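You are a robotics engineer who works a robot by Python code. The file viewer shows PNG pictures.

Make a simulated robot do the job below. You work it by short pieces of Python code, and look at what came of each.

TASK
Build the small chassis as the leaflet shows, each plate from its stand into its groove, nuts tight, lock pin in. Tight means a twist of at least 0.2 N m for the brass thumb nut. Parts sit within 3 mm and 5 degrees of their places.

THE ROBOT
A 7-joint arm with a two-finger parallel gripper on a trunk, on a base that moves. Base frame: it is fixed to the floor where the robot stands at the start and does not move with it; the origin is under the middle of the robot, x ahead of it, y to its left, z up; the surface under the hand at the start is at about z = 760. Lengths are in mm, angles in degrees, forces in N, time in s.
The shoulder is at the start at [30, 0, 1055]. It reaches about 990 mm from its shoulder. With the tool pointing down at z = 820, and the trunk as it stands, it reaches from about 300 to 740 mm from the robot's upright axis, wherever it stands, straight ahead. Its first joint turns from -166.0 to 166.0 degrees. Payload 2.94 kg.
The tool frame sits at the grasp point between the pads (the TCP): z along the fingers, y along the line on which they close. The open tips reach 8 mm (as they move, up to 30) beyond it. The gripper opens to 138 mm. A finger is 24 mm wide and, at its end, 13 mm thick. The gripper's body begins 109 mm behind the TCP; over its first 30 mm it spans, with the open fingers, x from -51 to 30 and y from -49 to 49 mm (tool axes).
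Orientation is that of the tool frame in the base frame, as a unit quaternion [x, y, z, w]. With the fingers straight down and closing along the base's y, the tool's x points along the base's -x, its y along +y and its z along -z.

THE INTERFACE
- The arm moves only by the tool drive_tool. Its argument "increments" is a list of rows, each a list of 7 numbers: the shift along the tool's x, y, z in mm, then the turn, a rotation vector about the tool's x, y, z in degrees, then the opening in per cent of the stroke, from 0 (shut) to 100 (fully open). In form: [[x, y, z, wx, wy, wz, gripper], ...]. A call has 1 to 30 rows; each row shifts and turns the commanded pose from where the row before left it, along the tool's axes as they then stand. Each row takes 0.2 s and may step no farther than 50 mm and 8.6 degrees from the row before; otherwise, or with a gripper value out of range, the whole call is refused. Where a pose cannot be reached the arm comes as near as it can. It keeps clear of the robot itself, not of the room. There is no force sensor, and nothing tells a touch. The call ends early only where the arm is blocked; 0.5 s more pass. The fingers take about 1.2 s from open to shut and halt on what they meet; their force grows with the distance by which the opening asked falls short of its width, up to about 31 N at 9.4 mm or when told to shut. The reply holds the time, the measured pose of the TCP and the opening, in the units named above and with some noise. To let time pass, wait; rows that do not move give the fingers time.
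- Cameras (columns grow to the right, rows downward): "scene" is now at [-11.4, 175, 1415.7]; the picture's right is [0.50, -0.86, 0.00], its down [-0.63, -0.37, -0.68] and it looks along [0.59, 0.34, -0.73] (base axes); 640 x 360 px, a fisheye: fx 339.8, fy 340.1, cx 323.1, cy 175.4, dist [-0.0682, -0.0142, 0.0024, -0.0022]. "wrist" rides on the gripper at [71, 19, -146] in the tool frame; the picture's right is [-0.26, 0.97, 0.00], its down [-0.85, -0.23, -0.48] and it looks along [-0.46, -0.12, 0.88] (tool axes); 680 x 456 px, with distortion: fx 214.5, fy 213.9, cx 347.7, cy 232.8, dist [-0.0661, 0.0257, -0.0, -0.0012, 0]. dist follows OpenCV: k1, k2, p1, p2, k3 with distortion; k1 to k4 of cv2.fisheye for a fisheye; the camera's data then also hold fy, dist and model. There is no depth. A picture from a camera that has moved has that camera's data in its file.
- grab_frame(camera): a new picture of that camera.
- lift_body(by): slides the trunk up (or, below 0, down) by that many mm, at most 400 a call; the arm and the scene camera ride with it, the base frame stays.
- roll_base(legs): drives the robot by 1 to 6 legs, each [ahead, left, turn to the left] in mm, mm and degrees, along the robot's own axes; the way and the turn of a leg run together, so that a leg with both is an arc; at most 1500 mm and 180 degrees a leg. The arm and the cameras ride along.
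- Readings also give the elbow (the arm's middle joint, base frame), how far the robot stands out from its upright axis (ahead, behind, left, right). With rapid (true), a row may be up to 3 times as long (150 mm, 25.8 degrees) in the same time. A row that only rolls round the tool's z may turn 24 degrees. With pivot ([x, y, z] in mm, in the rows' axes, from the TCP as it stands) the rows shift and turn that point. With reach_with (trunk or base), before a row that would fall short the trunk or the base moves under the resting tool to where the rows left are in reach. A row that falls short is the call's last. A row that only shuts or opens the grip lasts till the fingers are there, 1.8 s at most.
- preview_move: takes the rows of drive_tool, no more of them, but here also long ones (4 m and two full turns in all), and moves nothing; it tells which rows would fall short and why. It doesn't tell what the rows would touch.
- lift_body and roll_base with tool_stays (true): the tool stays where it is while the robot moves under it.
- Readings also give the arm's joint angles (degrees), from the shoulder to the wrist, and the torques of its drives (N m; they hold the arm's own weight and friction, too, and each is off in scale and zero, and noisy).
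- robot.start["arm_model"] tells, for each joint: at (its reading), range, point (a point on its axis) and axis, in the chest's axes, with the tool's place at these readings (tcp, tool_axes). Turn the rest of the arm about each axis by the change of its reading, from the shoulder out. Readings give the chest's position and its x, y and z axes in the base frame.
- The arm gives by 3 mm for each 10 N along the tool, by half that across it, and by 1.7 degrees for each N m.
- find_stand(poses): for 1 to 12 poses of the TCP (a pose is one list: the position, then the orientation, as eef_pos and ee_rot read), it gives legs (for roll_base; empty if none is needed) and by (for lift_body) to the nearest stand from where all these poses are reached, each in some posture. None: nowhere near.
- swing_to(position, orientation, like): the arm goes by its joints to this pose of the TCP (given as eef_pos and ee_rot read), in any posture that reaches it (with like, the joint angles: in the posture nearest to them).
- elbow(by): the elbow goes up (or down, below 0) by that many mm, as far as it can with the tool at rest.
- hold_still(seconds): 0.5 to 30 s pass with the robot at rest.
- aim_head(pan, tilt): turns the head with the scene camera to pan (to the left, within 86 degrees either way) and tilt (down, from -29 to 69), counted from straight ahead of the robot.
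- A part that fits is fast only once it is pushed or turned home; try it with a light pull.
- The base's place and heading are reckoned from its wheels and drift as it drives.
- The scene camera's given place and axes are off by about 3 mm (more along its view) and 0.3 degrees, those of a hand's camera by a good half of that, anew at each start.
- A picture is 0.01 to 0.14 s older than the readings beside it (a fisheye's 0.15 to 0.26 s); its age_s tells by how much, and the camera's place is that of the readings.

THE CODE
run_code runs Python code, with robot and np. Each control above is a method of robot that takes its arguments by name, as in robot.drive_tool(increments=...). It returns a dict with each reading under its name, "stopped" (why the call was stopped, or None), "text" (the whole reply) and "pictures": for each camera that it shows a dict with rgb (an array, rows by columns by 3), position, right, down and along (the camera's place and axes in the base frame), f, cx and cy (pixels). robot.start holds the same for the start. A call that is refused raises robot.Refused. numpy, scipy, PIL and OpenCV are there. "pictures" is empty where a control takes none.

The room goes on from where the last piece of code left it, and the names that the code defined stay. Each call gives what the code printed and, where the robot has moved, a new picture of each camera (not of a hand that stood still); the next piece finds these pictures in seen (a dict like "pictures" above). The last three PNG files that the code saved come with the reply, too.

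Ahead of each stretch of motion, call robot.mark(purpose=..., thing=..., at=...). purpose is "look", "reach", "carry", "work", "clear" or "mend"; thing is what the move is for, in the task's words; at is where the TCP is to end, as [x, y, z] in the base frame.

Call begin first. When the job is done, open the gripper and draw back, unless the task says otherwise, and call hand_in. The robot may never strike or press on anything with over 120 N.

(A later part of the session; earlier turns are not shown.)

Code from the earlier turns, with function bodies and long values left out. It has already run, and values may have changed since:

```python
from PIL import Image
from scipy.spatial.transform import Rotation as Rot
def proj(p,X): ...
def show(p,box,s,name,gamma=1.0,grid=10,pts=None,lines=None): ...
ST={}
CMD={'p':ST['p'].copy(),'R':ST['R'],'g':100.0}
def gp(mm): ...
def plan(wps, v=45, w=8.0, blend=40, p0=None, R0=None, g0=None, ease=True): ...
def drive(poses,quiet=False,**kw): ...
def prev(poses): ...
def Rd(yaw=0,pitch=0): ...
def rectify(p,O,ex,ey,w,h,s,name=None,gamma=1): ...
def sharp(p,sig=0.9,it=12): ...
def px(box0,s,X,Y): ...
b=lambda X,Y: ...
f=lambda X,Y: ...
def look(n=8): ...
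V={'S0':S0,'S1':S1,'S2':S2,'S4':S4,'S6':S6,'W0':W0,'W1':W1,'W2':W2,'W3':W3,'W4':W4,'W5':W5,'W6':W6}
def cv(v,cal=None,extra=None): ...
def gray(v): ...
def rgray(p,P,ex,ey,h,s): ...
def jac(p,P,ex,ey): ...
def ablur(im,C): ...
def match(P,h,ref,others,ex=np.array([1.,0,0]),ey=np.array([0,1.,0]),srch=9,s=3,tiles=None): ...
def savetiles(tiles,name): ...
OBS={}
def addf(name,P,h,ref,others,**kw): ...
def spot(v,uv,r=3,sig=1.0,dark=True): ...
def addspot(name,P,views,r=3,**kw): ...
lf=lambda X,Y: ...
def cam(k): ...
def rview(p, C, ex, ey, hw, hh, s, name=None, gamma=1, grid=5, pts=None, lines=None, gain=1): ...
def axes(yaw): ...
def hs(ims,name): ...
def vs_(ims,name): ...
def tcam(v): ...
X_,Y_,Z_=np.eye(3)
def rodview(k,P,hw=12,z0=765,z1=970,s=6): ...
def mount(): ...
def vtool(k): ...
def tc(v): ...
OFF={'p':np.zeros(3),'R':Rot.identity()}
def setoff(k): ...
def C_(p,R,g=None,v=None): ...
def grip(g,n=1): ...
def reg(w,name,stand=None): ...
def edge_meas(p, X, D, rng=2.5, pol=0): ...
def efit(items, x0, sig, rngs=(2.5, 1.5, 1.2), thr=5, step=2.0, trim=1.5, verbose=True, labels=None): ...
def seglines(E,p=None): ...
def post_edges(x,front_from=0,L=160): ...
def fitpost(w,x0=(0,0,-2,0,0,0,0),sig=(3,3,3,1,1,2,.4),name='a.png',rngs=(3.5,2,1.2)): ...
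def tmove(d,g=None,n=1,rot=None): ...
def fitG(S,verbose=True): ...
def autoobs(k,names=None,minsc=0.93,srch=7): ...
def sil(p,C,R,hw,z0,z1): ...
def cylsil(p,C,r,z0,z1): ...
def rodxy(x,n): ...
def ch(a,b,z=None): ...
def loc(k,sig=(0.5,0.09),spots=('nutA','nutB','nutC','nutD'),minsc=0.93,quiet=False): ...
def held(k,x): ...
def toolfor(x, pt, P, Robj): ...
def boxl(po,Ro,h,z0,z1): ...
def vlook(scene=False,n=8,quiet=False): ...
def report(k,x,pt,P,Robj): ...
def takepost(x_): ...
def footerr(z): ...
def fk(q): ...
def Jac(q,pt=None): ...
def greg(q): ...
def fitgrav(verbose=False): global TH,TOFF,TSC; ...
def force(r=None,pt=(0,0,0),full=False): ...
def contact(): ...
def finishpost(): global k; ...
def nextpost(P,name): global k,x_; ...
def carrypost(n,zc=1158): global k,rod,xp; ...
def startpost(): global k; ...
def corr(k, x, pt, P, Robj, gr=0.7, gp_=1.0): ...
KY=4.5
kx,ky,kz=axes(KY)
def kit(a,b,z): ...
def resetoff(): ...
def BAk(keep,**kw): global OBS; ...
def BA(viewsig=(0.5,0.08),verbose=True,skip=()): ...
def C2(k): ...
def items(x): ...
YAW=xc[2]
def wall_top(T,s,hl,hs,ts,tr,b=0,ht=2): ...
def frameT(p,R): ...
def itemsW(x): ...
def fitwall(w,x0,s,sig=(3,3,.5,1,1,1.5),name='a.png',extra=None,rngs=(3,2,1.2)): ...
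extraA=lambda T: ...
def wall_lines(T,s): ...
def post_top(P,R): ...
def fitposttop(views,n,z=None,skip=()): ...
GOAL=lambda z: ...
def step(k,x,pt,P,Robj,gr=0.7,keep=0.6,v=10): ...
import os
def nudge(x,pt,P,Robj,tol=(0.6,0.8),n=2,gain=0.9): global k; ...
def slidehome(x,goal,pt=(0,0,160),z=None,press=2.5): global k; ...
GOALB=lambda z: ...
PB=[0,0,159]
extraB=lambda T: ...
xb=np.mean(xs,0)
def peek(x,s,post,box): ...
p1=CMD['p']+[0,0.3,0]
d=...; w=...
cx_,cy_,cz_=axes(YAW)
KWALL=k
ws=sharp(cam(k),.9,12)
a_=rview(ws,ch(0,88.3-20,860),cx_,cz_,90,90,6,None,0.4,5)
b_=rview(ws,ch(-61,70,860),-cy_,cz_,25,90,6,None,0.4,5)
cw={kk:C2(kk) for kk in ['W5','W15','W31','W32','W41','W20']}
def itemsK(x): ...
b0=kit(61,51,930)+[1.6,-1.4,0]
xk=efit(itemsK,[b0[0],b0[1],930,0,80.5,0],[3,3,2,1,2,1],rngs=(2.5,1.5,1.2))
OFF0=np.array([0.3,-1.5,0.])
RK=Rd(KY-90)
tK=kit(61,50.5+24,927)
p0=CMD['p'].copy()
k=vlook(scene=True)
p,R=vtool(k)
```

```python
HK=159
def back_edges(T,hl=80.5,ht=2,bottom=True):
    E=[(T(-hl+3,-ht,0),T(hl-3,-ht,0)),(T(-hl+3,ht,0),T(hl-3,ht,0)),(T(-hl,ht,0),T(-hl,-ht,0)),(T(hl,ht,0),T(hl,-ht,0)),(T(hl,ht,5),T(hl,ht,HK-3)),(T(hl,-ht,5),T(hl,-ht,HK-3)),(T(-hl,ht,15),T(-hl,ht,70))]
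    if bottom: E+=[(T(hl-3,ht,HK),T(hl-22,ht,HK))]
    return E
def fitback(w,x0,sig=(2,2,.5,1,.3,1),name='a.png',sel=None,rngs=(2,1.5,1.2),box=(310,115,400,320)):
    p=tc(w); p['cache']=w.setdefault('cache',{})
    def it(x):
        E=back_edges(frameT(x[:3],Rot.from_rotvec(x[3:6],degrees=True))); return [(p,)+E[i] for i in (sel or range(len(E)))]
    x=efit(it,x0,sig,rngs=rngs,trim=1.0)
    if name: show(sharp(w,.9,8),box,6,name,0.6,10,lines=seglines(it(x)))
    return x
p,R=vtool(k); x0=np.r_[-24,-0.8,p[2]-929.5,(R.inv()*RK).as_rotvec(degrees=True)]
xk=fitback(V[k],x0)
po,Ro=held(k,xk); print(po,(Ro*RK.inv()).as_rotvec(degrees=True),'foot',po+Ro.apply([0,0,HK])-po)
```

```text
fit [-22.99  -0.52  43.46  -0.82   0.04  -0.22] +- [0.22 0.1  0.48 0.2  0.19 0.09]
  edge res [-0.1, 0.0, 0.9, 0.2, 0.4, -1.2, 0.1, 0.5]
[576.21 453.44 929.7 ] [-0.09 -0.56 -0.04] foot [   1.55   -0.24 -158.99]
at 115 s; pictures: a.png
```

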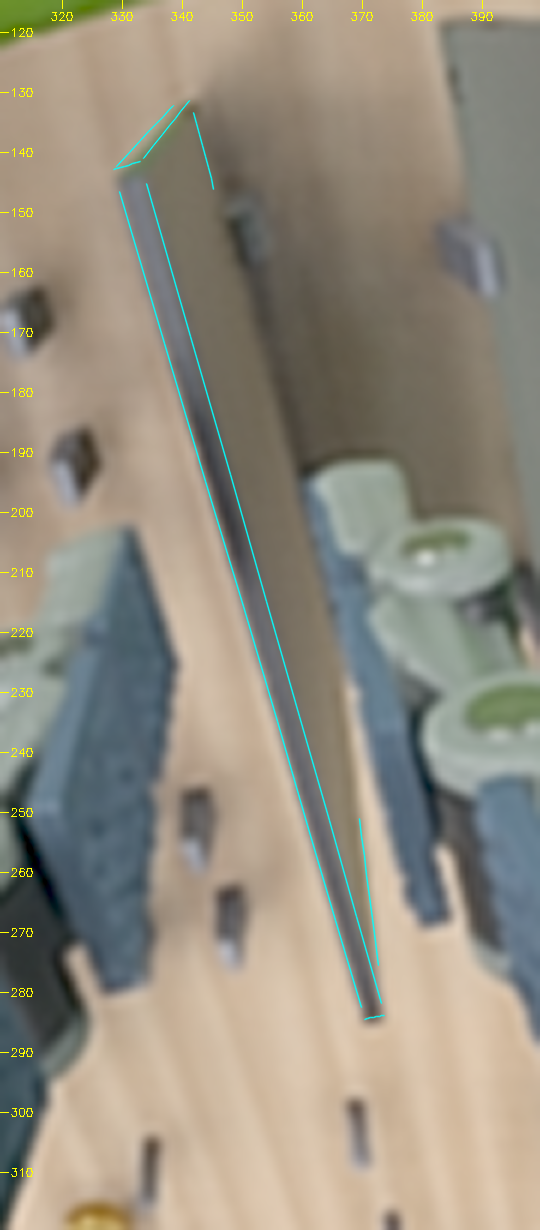

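```python
OFF['p']=0.6*OFF['p']+0.4*OFF0
tK=po+RK.apply([23.5,0.7,0]); tK[2]=927.5
drive(plan([C_(tK+[0,0,33],RK,gp(20)),C_(tK,RK,gp(15))],v=18,blend=4)+[C_(tK,RK,0.0)]); contact()
k=vlook(); force()
pg,Rg=vtool(k); x0=np.r_[Rg.inv().apply(po-pg),(Rg.inv()*RK).as_rotvec(degrees=True)]; print('if it stayed put',x0)
xk=fitback(V[k],np.r_[x0[0]-0.5,0,x0[2],0,x0[4],0],sig=(2,1,.5,.5,.2,1),name='b.png',sel=[0,1,2,3,4,7])
assert 1<ST['gap']<6
OFF['p']=np.array([0.0,-2.0,-0.5]); OFF['R']=Rot.from_rotvec([-0.1,-0.1,-0.15],degrees=True); RKC=Rd(YAW-90); PK=[0,0,HK]
p,R=toolfor(xk,PK,ch(75.5,0.4,958),RKC)
robot.mark(purpose='carry',thing='back wall',at=[p[0],p[1],936])
p0=CMD['p'].copy()
drive(plan([(p0+[0,0,45],None,0,22),(np.r_[p0[:2],1150],None,0,40),C_(np.r_[p[:2],1150],R,0),C_(p,R,0,14)],v=40,w=7.5,blend=[3,15,12]))
k=vlook(scene=True)
xk2=fitback(V[k],xk,sig=(2,1,.5,.5,.2,1),sel=[0,1,2,3,4,7]); report(k,xk2,PK,ch(75.5,0.4,939),RKC)
```

```text
t 117.5 p [575.8 478.  926.6] dp [ 0.23 -1.09 -0.25] dR [-0.09 -0.56 -0.09] gap 4.3 q [-0.8, 40.5, 3.8, 91.5, -3.2, 47.7, 90.8] tq [0.16, -19.7, 0.05, -5.46, -0.01, 0.49, -0.04] chest [1.3, 448.1, 1154.0]
cam-tcp [576.15 476.61 926.29] d [ 0.58 -2.48 -0.56] dR [-0.22 -0.45  0.03]
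loc W50 [-0.66  0.26 -0.39  0.03  0.13  0.03] {'L15': [-0.0, -0.0]}
vis tool [575.07 476.94 925.88] off [-0.5  -2.15 -0.97] [-0.19 -0.32  0.07]
force on tool (chassis axes) [ 2.1  0.1 -0.8] moment [ 0.06 -0.02 -0.01] dtq [ 0.09  0.17  0.05  0.78 -0.07  0.61  0.  ]
if it stayed put [-23.51  -0.8   -3.82   0.32   0.02   0.28]
fit [-22.58  -0.1   -4.24  -0.94  -0.17  -0.1 ] +- [0.17 0.09 0.33 0.16 0.14 0.09]
  edge res [-0.0, 0.2, 0.2, 0.3, -0.1, 0.3]
t 121.5 p [ 472.7  740.3 1113.6] dp [-1.7  -0.73  0.28] dR [ 0.18 -0.3   0.23] gap 4.3 q [-24.4, 26.4, 12.9, 82.3, -5.2, 72.2, 122.7] tq [-0.33, -18.1, 0.48, -8.51, -0.08, 0.01, 0.0] chest [1.2, 447.6, 1154.9]
cam-tcp [ 472.93  739.5  1113.66] d [-1.47 -1.53  0.34] dR [ 0.   -0.36  0.28]
loc W51 [-0.56  0.07 -0.16  0.1   0.05 -0.06] {'hole': [-0.0, 0.1], 'lab1': [0.0, -0.0], 'L11': [0.0, -0.2], 'L12': [0.0, -0.1], 'L14': [0.1, 0.1], 'L15': [0.2, 0.0], 'L3': [-0.2, -0.1], 'L8': [0.0, -0.1], 'L5': [-0.1, 0.1], 'L10': [0.0, 0.1], 'L9': [-0.0, 0.1]}
vis tool [ 472.07  739.83 1113.4 ] off [-2.33 -1.2   0.08] [ 0.1  -0.31  0.22]
fit [-22.32   0.11  -4.47  -0.71  -0.24  -0.23] +- [0.19 0.12 0.31 0.15 0.14 0.12]
  edge res [0.1, -0.3, 0.1, -0.1, 0.0, 0.0]
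err (chassis axes) [-1.92  1.54 19.73] tilt [ 0.12 -0.    0.5 ]
at 122 s; pictures: scene, wrist, b.png, a.png
```

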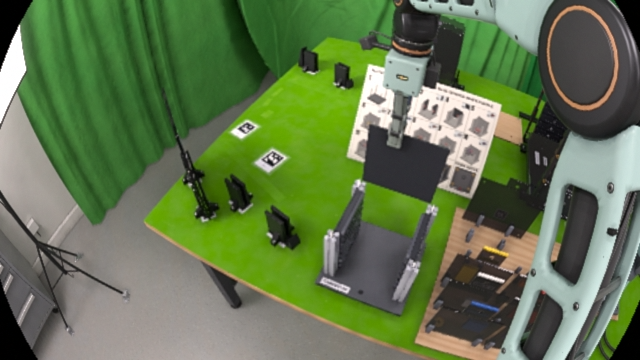

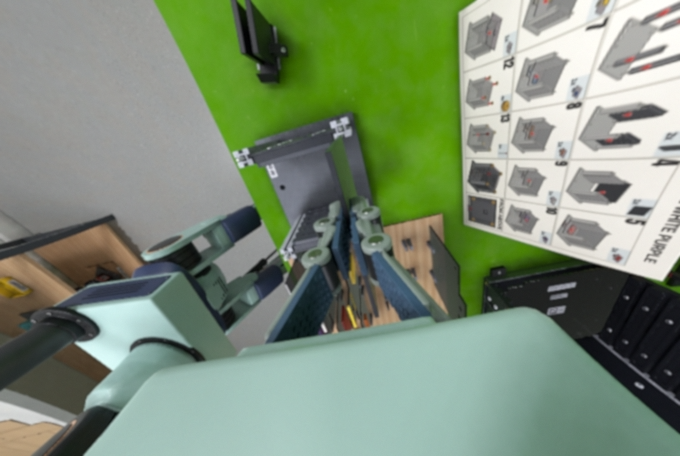

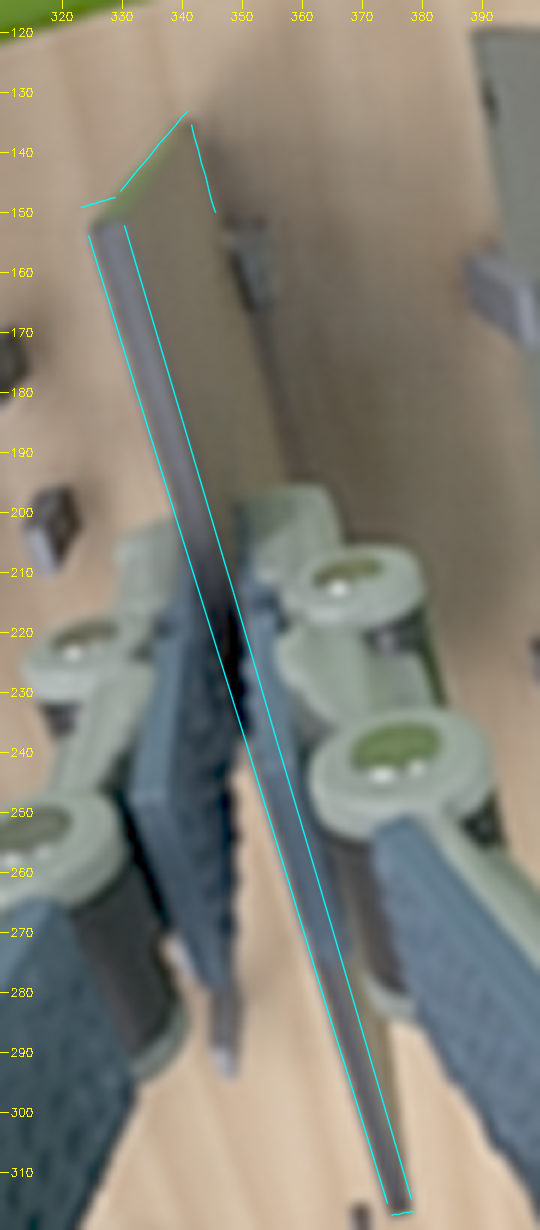

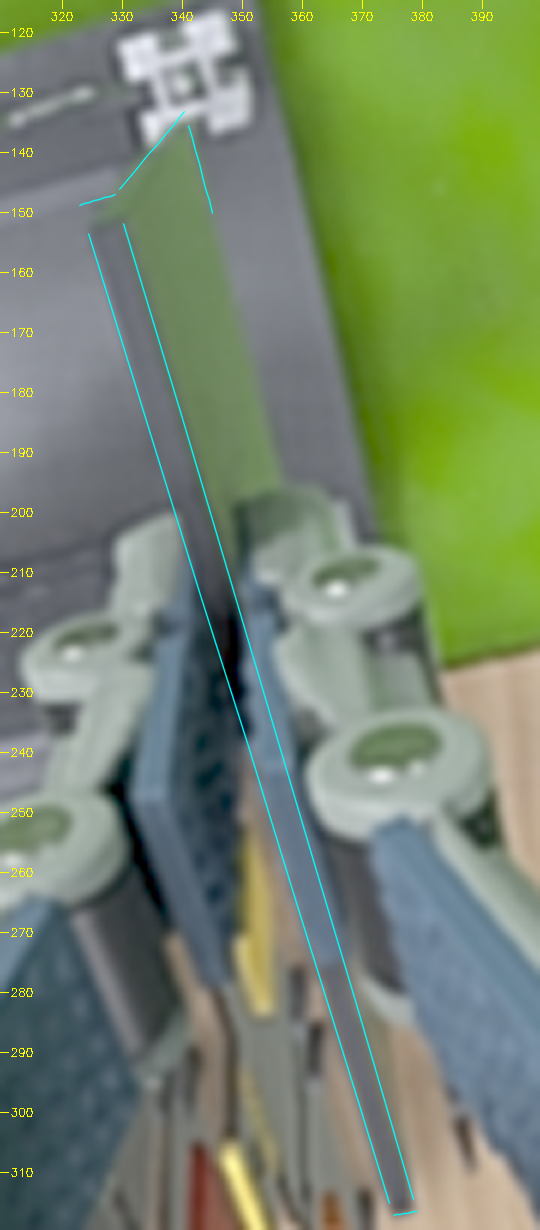

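```python
sk='S'+k[1:]; cS=C2(sk); cW=C2(k); pt_,Rt_=vtool(k)
def itK(x):
    R=Rt_*Rot.from_rotvec(x[3:6],degrees=True); T=frameT(pt_+Rt_.apply(x[:3]),R); hl,H=x[6],x[7]; ht=2; b=x[8]
    E=[(cW,T(10,-ht,0),T(hl-3,-ht,0)),(cW,T(20,ht,0),T(hl-3,ht,0)),(cW,T(-hl+3,-ht,0),T(-40,-ht,0)),(cW,T(-hl,ht,0),T(-hl,-ht,0)),(cW,T(hl,ht,0),T(hl,-ht,0)),(cW,T(hl-10,ht,H),T(hl-75,ht,H)),(cW,T(hl,-ht,100),T(hl,-ht,H-3))]
    E+=[(cS,T(hl+b,-ht,5),T(hl+b,-ht,H-5)),(cS,T(-hl-b,ht,5),T(-hl-b,ht,H-5)),(cS,T(-hl+5,-ht,H+b),T(hl-5,-ht,H+b)),(cS,T(-hl+5,ht,-b),T(0,ht,-b)),(cS,T(48,ht,-b),T(hl-5,ht,-b))]
    return E
xx=efit(itK,[-23.6,0,-3.8,-0.6,0,-0.1,80,159,0],[2,1,1,.6,.5,1,1.5,1.5,.6],rngs=(1.8,1.4,1.2),trim=1.0)
show(sharp(V[k],.9,8),(310,110,375,200),10,'a.png',0.6,10,lines=seglines(itK(xx),cW))
show(sharp(V[sk],.8,8),(345,115,460,230),8,'b.png',0.8,10,lines=seglines(itK(xx),cS))
xk=xx[:6]; PK=[0,0,xx[7]]; report(k,xk,PK,ch(75.5,0.4,939),RKC)
for n,vs in [('BL',[k]),('BL',[KWALL]),('FL',[k]),('BR',[KWALL]),('FR',[KWALL])]: fitposttop(vs,n)
```

```text
fit [-24.16   0.12  -4.13  -0.68   0.04  -0.1   79.84 155.51   0.37] +- [0.23 0.07 0.19 0.11 0.13 0.07 0.2  0.54 0.19]
  edge res [0.1, -0.0, -0.0, -0.1, -0.7, -0.2, -0.1, -0.0, 0.1, -0.0, -0.0, -0.0]
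err (chassis axes) [-2.    0.44 22.87] tilt [0.39 0.03 0.38]
BL ['W51'] offset [ 0.31 -0.53  0.09] turn 0.96
BL ['W48'] offset [ 0.08 -0.29  0.3 ] turn 1.24
FL ['W51'] offset [ 0.55 -0.33 -0.02] turn -0.86
BR ['W48'] offset [0.21 0.67 0.39] turn 0.03
FR ['W48'] offset [0.32 0.5  0.9 ] turn 2.82
at 122 s; pictures: a.png, b.png
```

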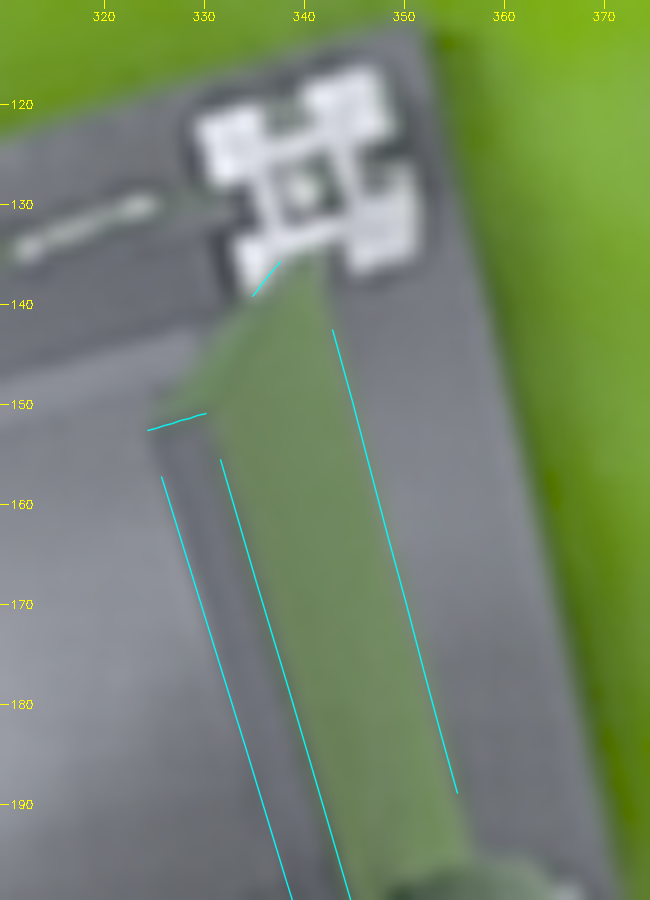

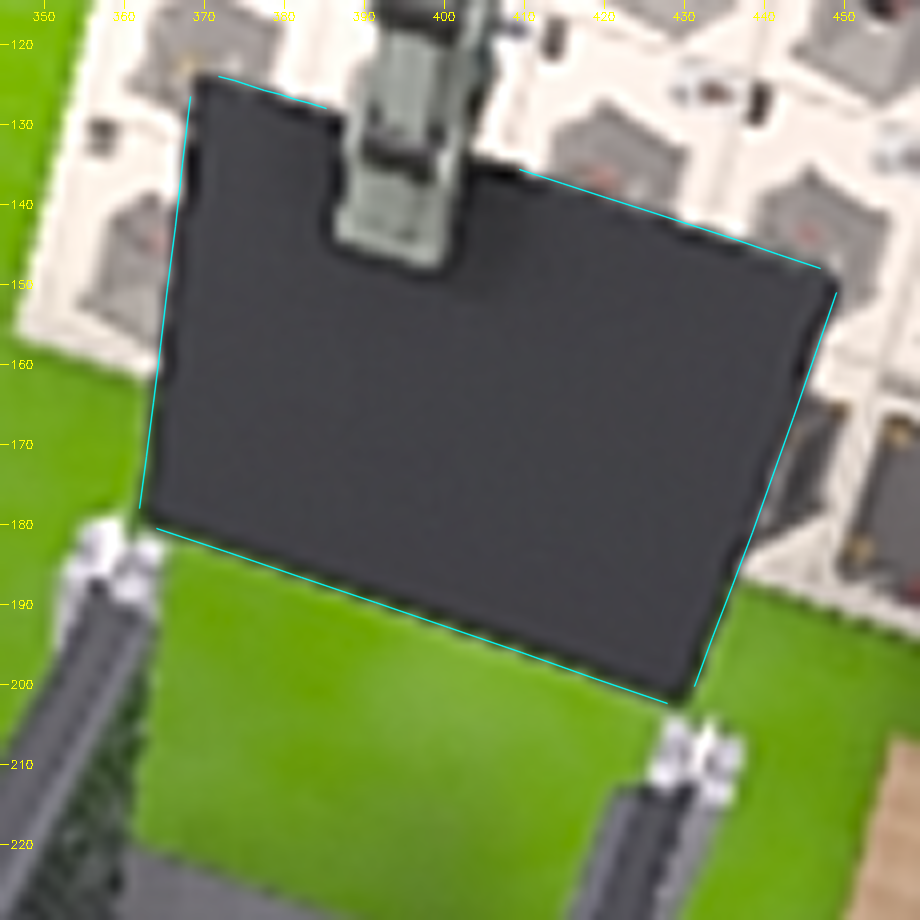

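```python
PK=[0,0,158.5]; GOALK=lambda z:ch(75.2,0.13,z)
OFF0=np.array([-0.8,-1.4,0.])
step(k,xk,PK,GOALK(942.5),RKC,gr=0.7,keep=0.5,v=8)
k=vlook(quiet=True); d,t=report(k,xk,PK,GOALK(939),RKC)
def peekK():
    po,Ro=held(k,xk); T=frameT(po,Ro); L=[np.array([T(79.9,2,0),T(79.9,2,158.5),T(79.9,-2,158.5),T(79.9,-2,0)]),np.array([T(79.9,2,158.5),T(20,2,158.5)])]+post_top(ch(75.2,87.6,938.9),Rd(YAW+1)); ws=sharp(V[k],.9,12); c=cam(k); box=(315,108,370,170)
    show(ws,box,12,'a.png',0.8,10); show(ws,box,12,'b.png',0.8,10,lines=[proj(c,l) for l in L])
    hs([np.array(Image.open('a.png')),np.array(Image.open('b.png'))],'b.png'); os.remove('a.png')
peekK()
```

```text
t 122.7 p [ 475.6  741.  1097.6] dp [ 0.22 -0.27  0.76] dR [-0.04 -0.12  0.01] gap 4.3 q [-24.9, 27.8, 12.4, 82.7, -5.7, 70.9, 123.4] tq [0.03, -19.08, 0.75, -8.39, -0.01, 0.08, -0.03] chest [1.3, 447.6, 1154.9]
cam-tcp [ 475.68  740.41 1098.5 ] d [ 0.3  -0.86  1.66] dR [-0.29 -0.17  0.01]
vis tool [ 474.65  740.21 1097.88] off [-0.73 -1.06  1.04] [-0.23 -0.07 -0.01]
err (chassis axes) [ 0.02 -0.65  4.61] tilt [-0.19  0.28 -0.12]
at 123 s; pictures: scene, wrist, b.png
```

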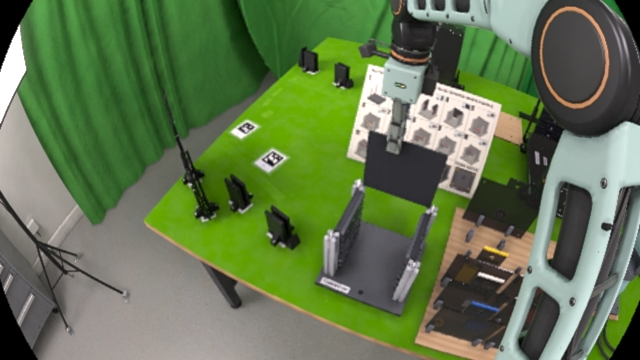

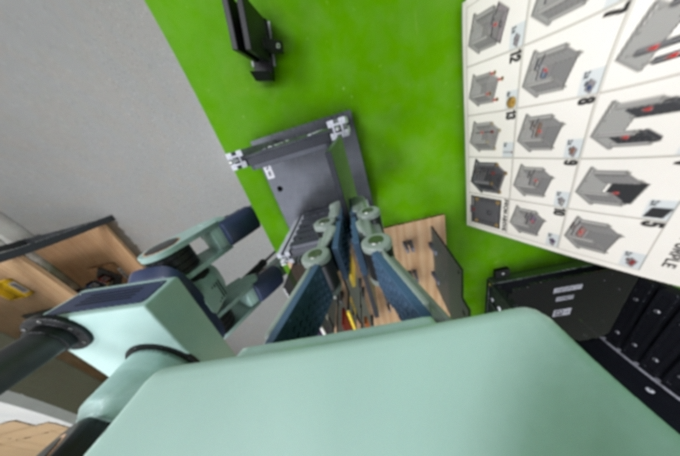

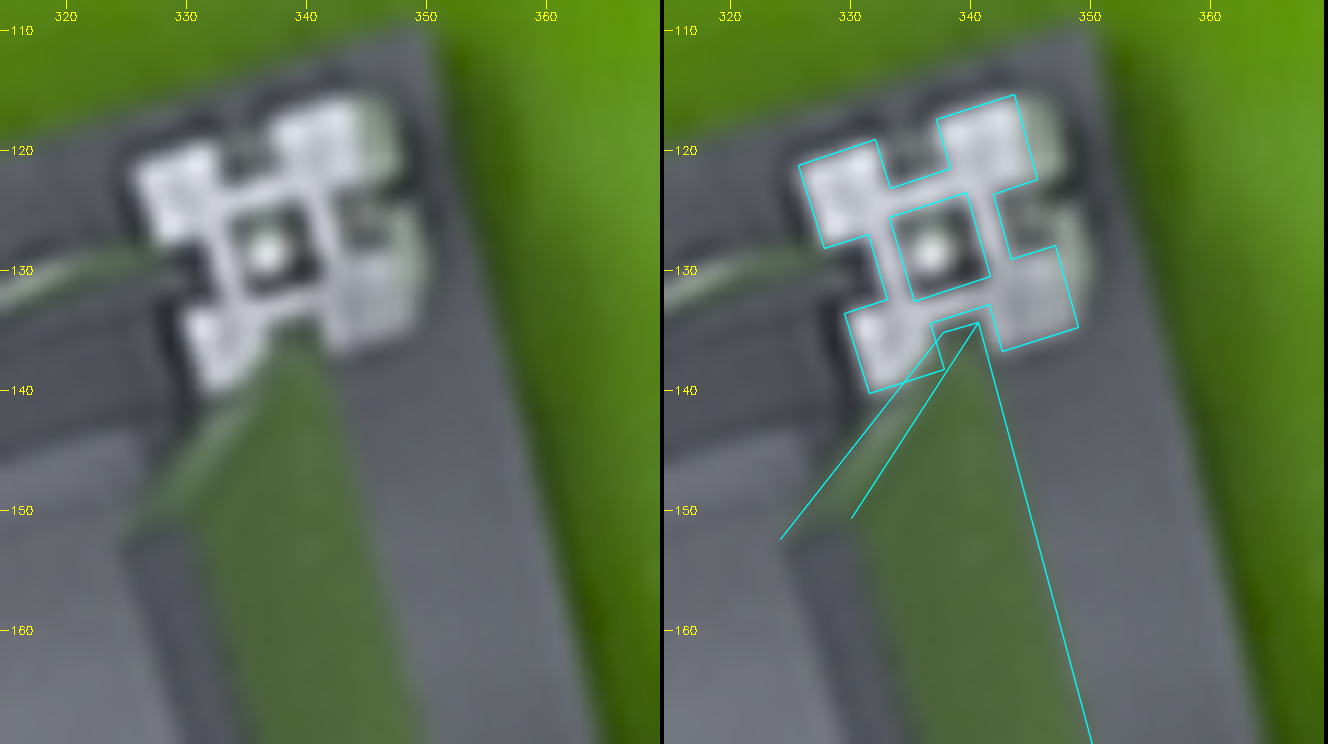

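```python
p1=CMD['p']+[0,0.45,0]
drive([(p1+[0,0,-3],CMD['R'],0.),(p1+[0,0,-6],CMD['R'],0.),(p1+[0,0,-8.5],CMD['R'],0.)]); contact(); k=vlook(quiet=True); d,t=report(k,xk,PK,GOALK(939),RKC); w=force(pt=(-24,0,155))
peekK()
if w[2]<0.5 and d[2]<-2.5:
    drive(plan([(CMD['p']+[0,0,-45],None,None)],v=12)); contact(); w=force(pt=(-24,0,100))
    if w[2]<3: d,t=slidehome(xk,GOALK,pt=PK,z=RKC,press=3.5)
```

```text
t 123.5 p [ 474.9  740.5 1089.3] dp [-0.48 -1.22  0.96] dR [ 0.04 -0.2   0.01] gap 4.3 q [-24.8, 28.0, 12.3, 83.8, -5.7, 69.5, 123.4] tq [0.49, -19.05, 0.61, -8.16, -0.18, 0.15, -0.05] chest [1.1, 447.7, 1154.9]
cam-tcp [ 475.19  740.13 1089.88] d [-0.19 -1.59  1.53] dR [-0.16 -0.07 -0.01]
vis tool [ 474.3   739.82 1089.2 ] off [-1.08 -1.89  0.86] [-0.14 -0.03  0.  ]
err (chassis axes) [-0.42 -0.76 -4.1 ] tilt [-0.1   0.31 -0.11]
force on tool (chassis axes) [ 0.2  0.7 -2.4] moment [ 0.01  0.   -0.01] dtq [ 0.42 -1.06 -0.04 -0.51 -0.25  0.3  -0.01]
t 124.8 p [ 475.1  741.5 1042.9] dp [-0.28 -0.22 -0.44] dR [ 0.04 -0.2   0.17] gap 4.3 q [-25.4, 30.5, 11.6, 87.8, -6.2, 63.0, 123.9] tq [0.16, -19.68, 0.78, -8.19, 0.18, 0.26, 0.01] chest [1.2, 447.6, 1154.9]
force on tool (chassis axes) [ 0.7  0.2 -3.7] moment [-0.03 -0.08  0.04] dtq [ 0.09 -1.34  0.12 -0.88  0.12  0.41  0.05]
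cam-tcp [ 476.    742.39 1042.33] d [ 0.62  0.67 -1.01] dR [-0.25 -0.25  0.1 ]
vis tool [ 474.75  741.14 1042.51] off [-0.63 -0.57 -0.83] [-0.29 -0.13  0.01]
err (chassis axes) [  0.35   0.09 109.36] tilt [-0.26  0.22 -0.1 ]
t 126.6 p [472.9 741.5 935.3] dp [-2.31 -0.16  4.82] dR [-0.03 -0.28  0.17] gap 4.3 q [-27.0, 39.0, 9.5, 93.2, -7.5, 49.1, 124.8] tq [0.06, -15.88, 1.31, -4.49, 0.46, 0.02, -0.02] chest [0.7, 447.2, 1155.1]
force on tool (chassis axes) [ 1.  -0.5  5.7] moment [-0.02 -0.08  0.01] dtq [-0.01  3.62  0.72  1.77  0.4   0.17  0.02]
cam-tcp [475.2  740.42 933.65] d [-0.   -1.24  3.17] dR [-0.14 -0.46  0.24]
vis tool [473.46 740.76 934.12] off [-1.75 -0.9   3.65] [-0.15 -0.29  0.18]
err (chassis axes) [-0.41  0.15  0.92] tilt [-0.13  0.05  0.07]
at 127 s; pictures: scene, wrist, b.png
```

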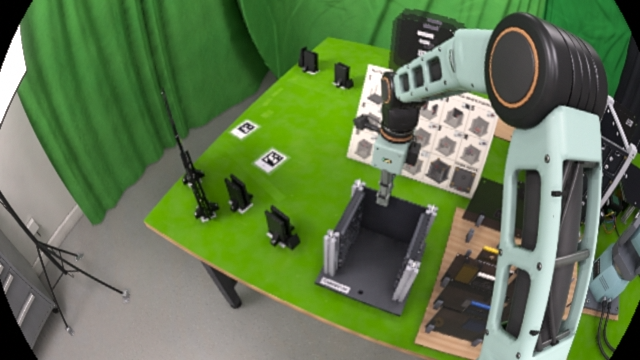

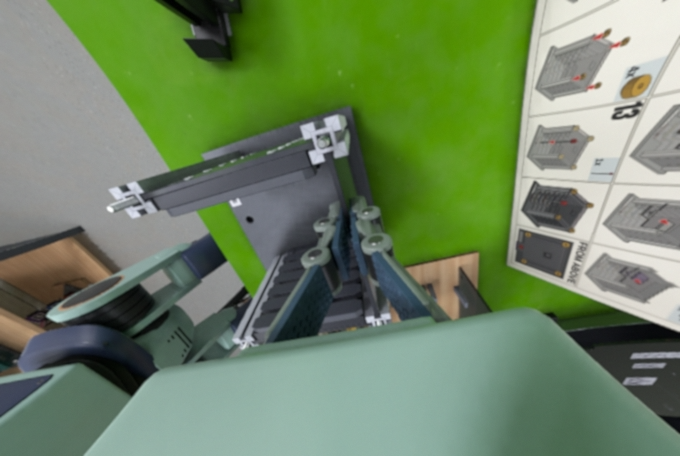

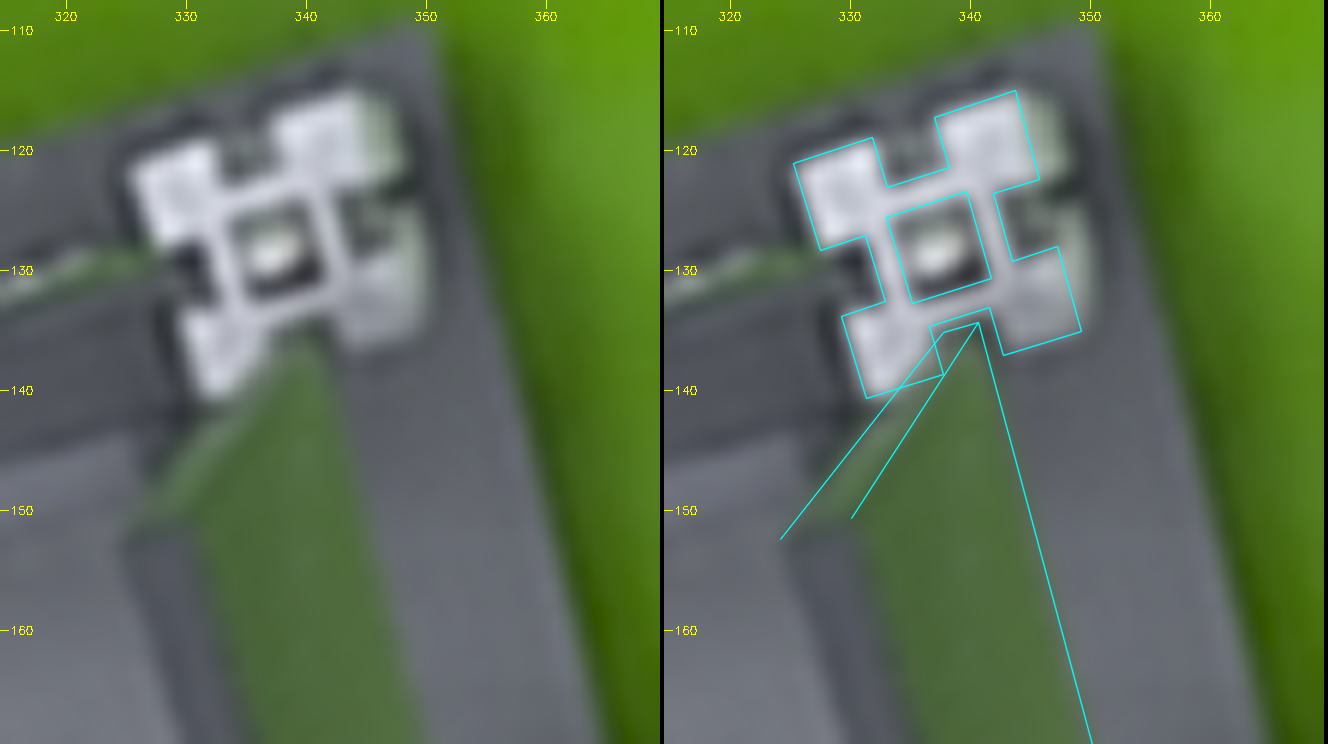

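```python
for kk,n,uv in [('W49','nutB',(325.5,320)),('W50','nutB',None)]:
    if uv: OBS[n][kk]=spot(V[kk],uv,2); loc(kk)
vs_([rview(sharp(cam(kk),.9,10),kit(-150,-10,966),-ky,kx,170,85,4,None,0.7,10) for kk in ['W1','W5']],'a.png')
vs_([rview(sharp(cam(kk),.9,10),kit(-150,-10,966),-ky,kx,170,85,4,None,0.7,10) for kk in ['W26','W43']],'b.png')
hs([rview(sharp(cam(kk),.9,10),kit(-86,70,870),ky,kz,90,110,4.5,None,0.5,10) for kk in ['W49','W31']],'c.png')
```

```text
loc W49 [-0.38 -0.02 -0.97  0.08  0.08  0.15] {'nutB': [0.6, -0.1], 'L15': [-0.1, 0.0]}
at 127 s; pictures: a.png, b.png, c.png
```

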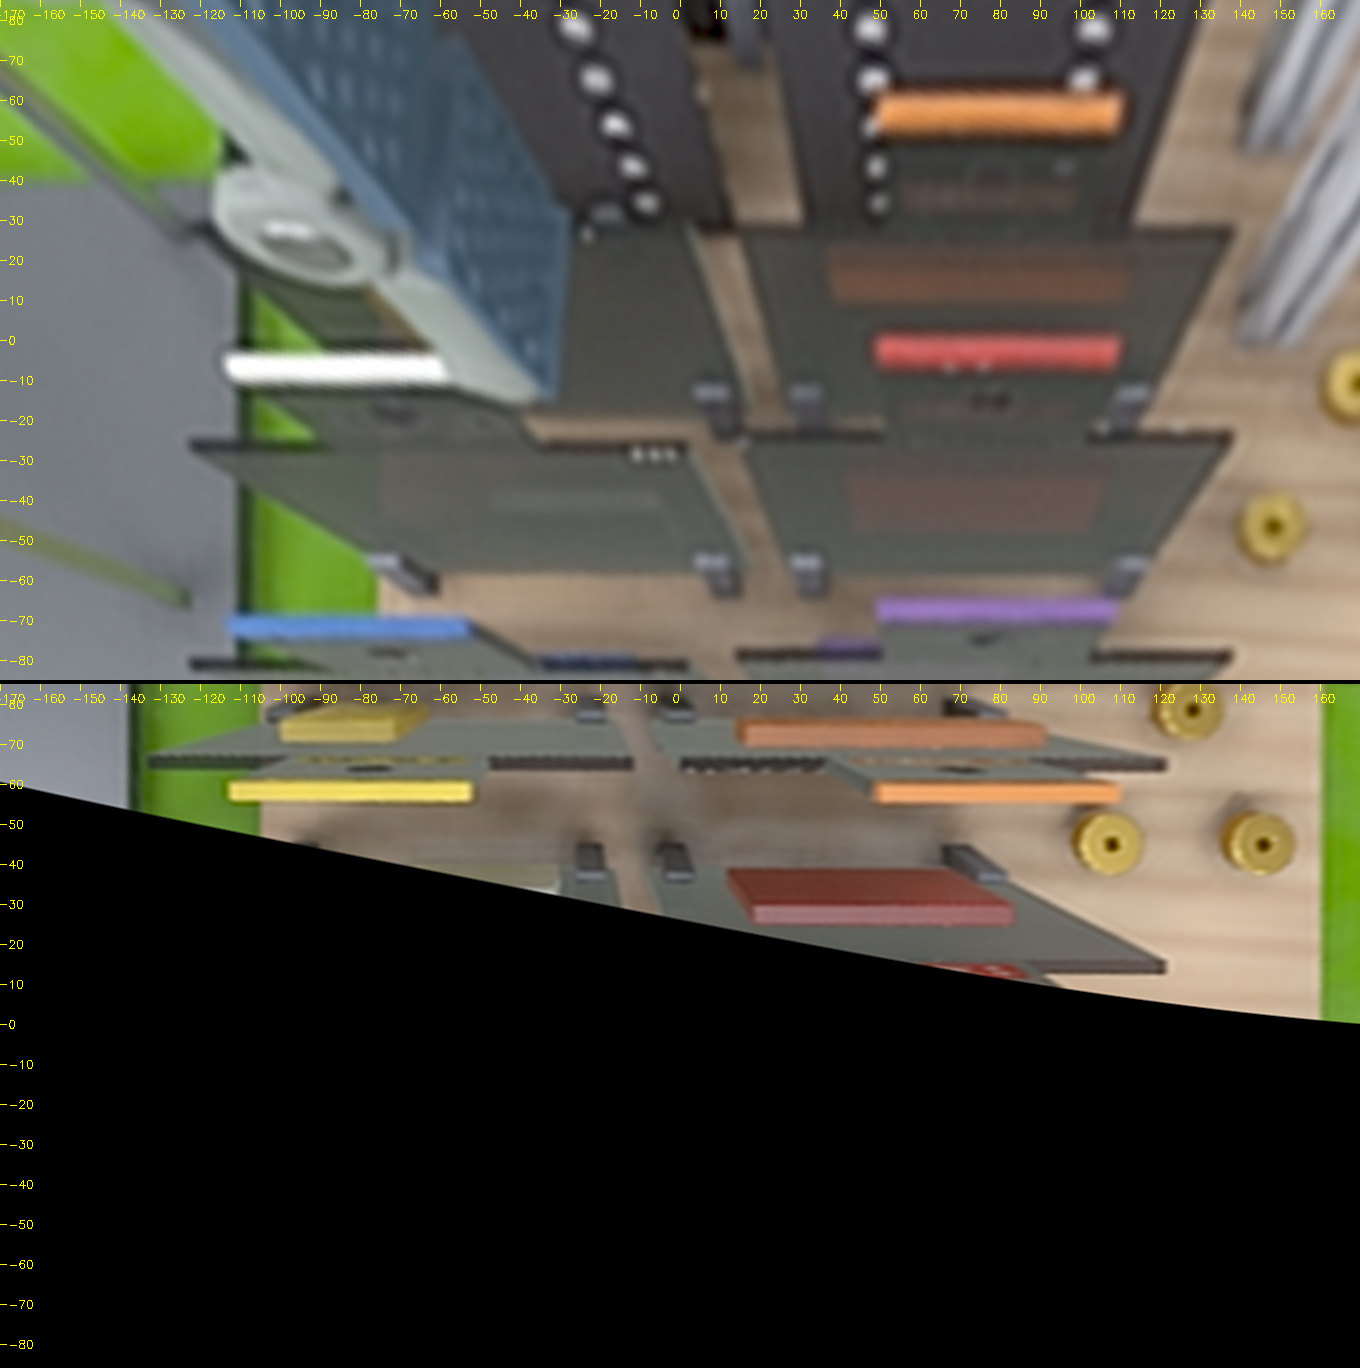

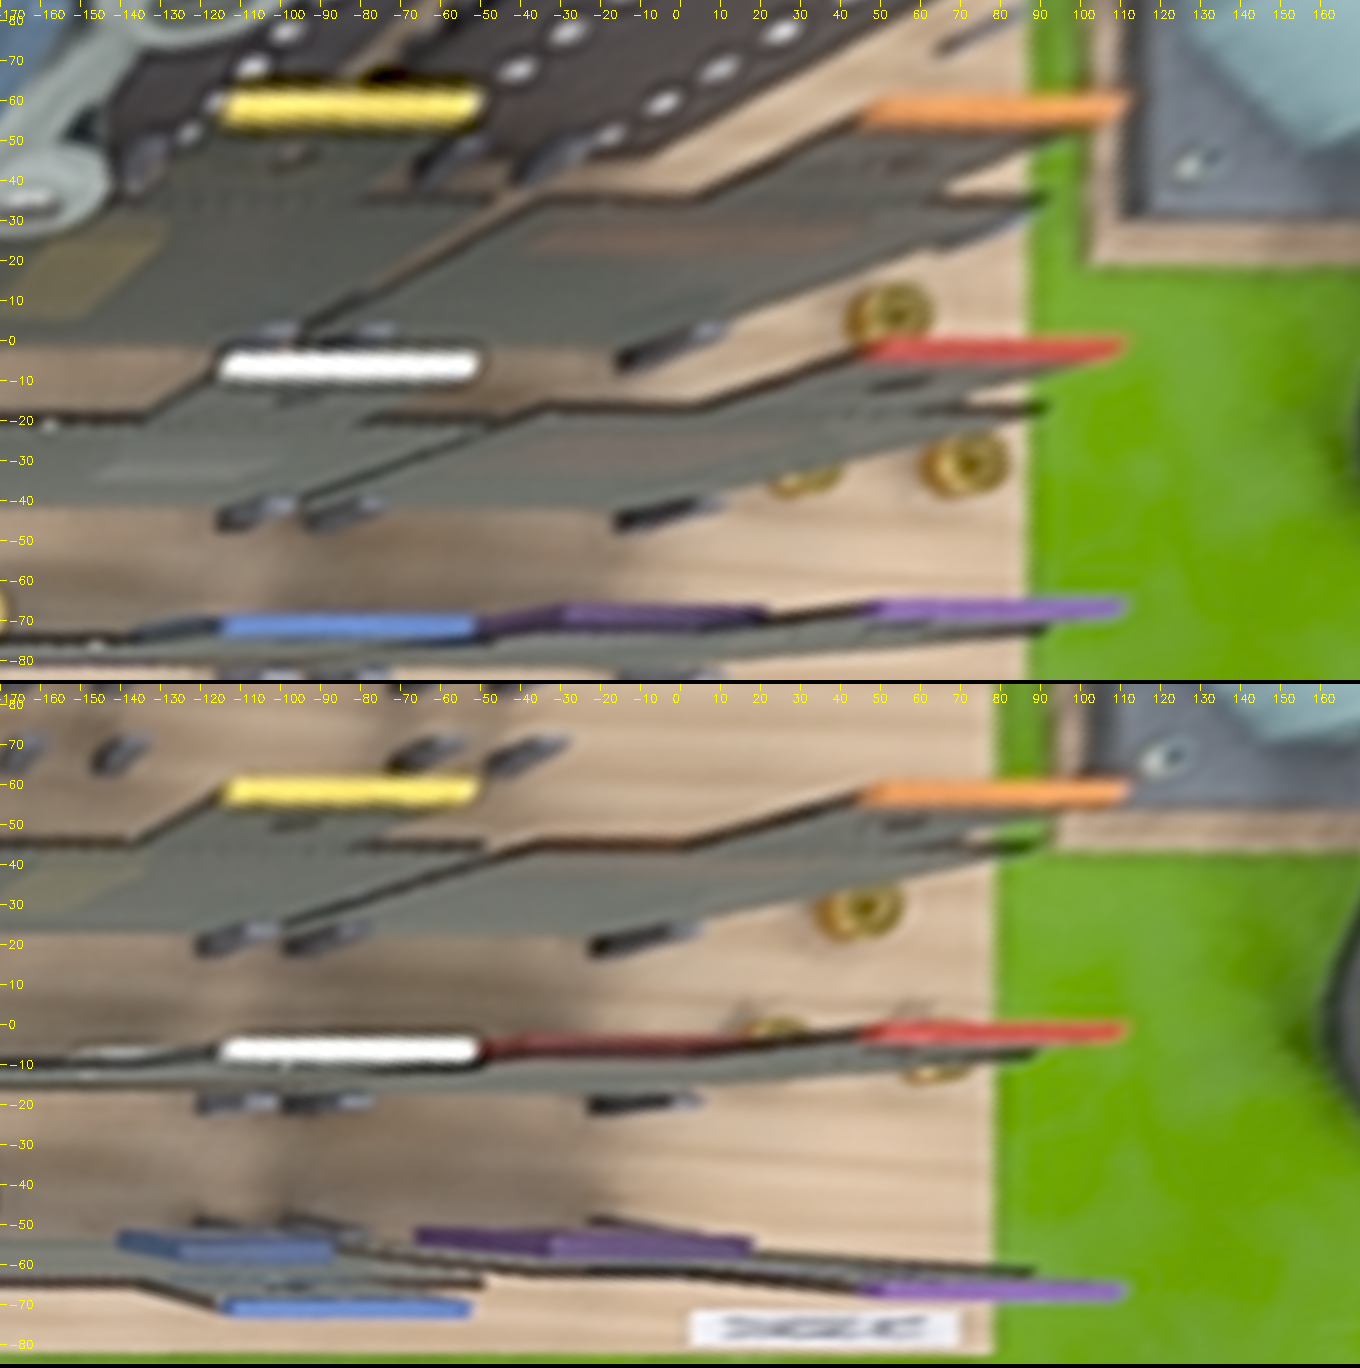

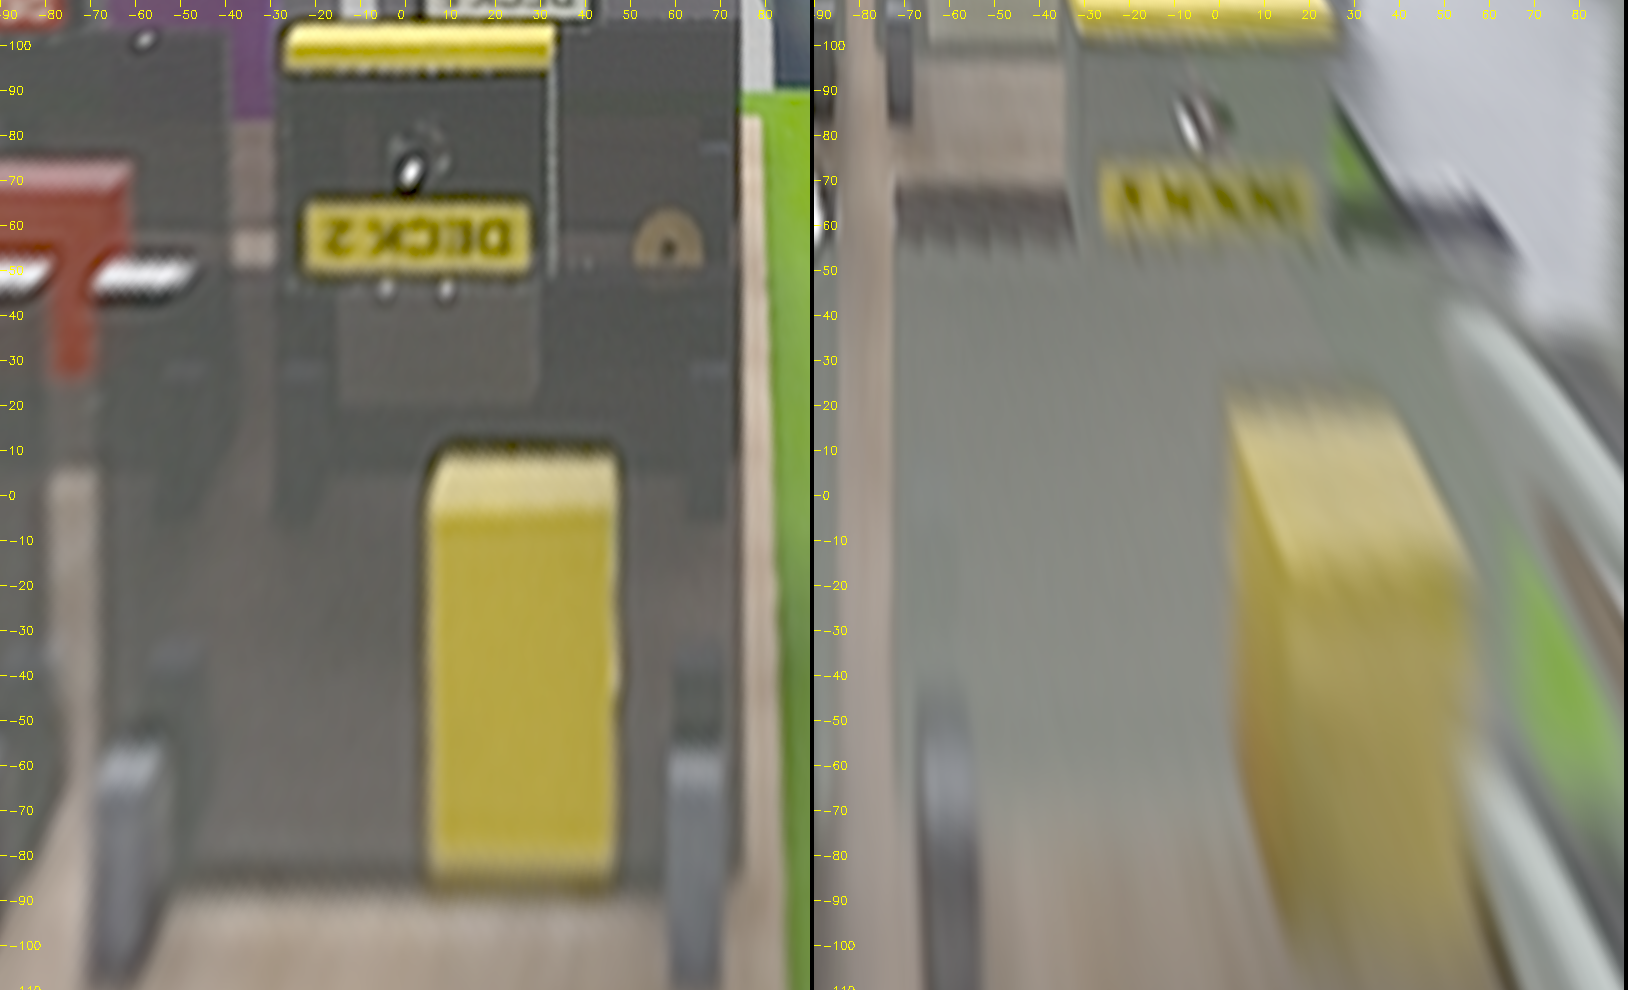

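```python
PL={'red':(-152,-89.3),'yellow':(-91.5,72.5),'blue':(-221.2,72.5),'orange':(-92,-89.3),'white':(-156.3,72.5),'purple':(-216.8,-89.3)}
RP=Rd(KY-90)
def Rh(pitch=90,roll=-90,yaw=None): return Rot.from_euler('z',YAW if yaw is None else yaw,degrees=True)*Rot.from_euler('y',-pitch,degrees=True)*Rd(roll)
print(Rh().as_matrix())
def PQ(p,R): return [float(x) for x in list(p)+list(R.as_quat())]
ins=[PQ(ch(-300,0,796),Rh()),PQ(ch(-129,0,796),Rh()),PQ(ch(-300,0,916),Rh()),PQ(ch(-129,0,916),Rh()),PQ(ch(-125,0,975),Rh())]
pick=[PQ(kit(-92,-89,972),RP),PQ(kit(-92,-89,1190),RP),PQ(kit(-221,72,972),RP),PQ(kit(-221,72,1190),RP)]
lid=[PQ(kit(135,35,975),RP),PQ(kit(135,35,1190),RP)]
for nm,ps_ in [('ins',ins),('ins+pick',ins+pick),('all',ins+pick+lid)]:
    print(nm,robot.find_stand(poses=ps_)['text'].replace('\n',' '))
ps=plan([(CMD['p']+[0,0,100],None,None),(kit(-152,-89,1190),RP,None),(ch(-200,0,1150),Rh(10),None),(ch(-300,0,900),Rh(),None),(ch(-300,0,796),Rh(),None),(ch(-129,0,796),Rh(),None)],v=80,w=12)
prev(ps)
show(V['W51'],(0,150,340,456),4,'a.png',0.8,20)
```

```text
[[-0.08  0.    1.  ]
 [ 1.    0.    0.08]
 [-0.    1.   -0.  ]]
ins legs: [] by: 0.0
ins+pick legs: [] by: 0.0
all legs: None by: None
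24 would fall short: row 15, 16, 17, 18, 19, 20, 21, 22, 23, 24 (row 15: the arm would meet the robot's body; short by 4.0 mm and 1.0 degrees; another posture of the arm reaches the last pose; with reach_with the robot looks for a place from which the rows are in reach)
at 127 s; pictures: scene, wrist, a.png
```

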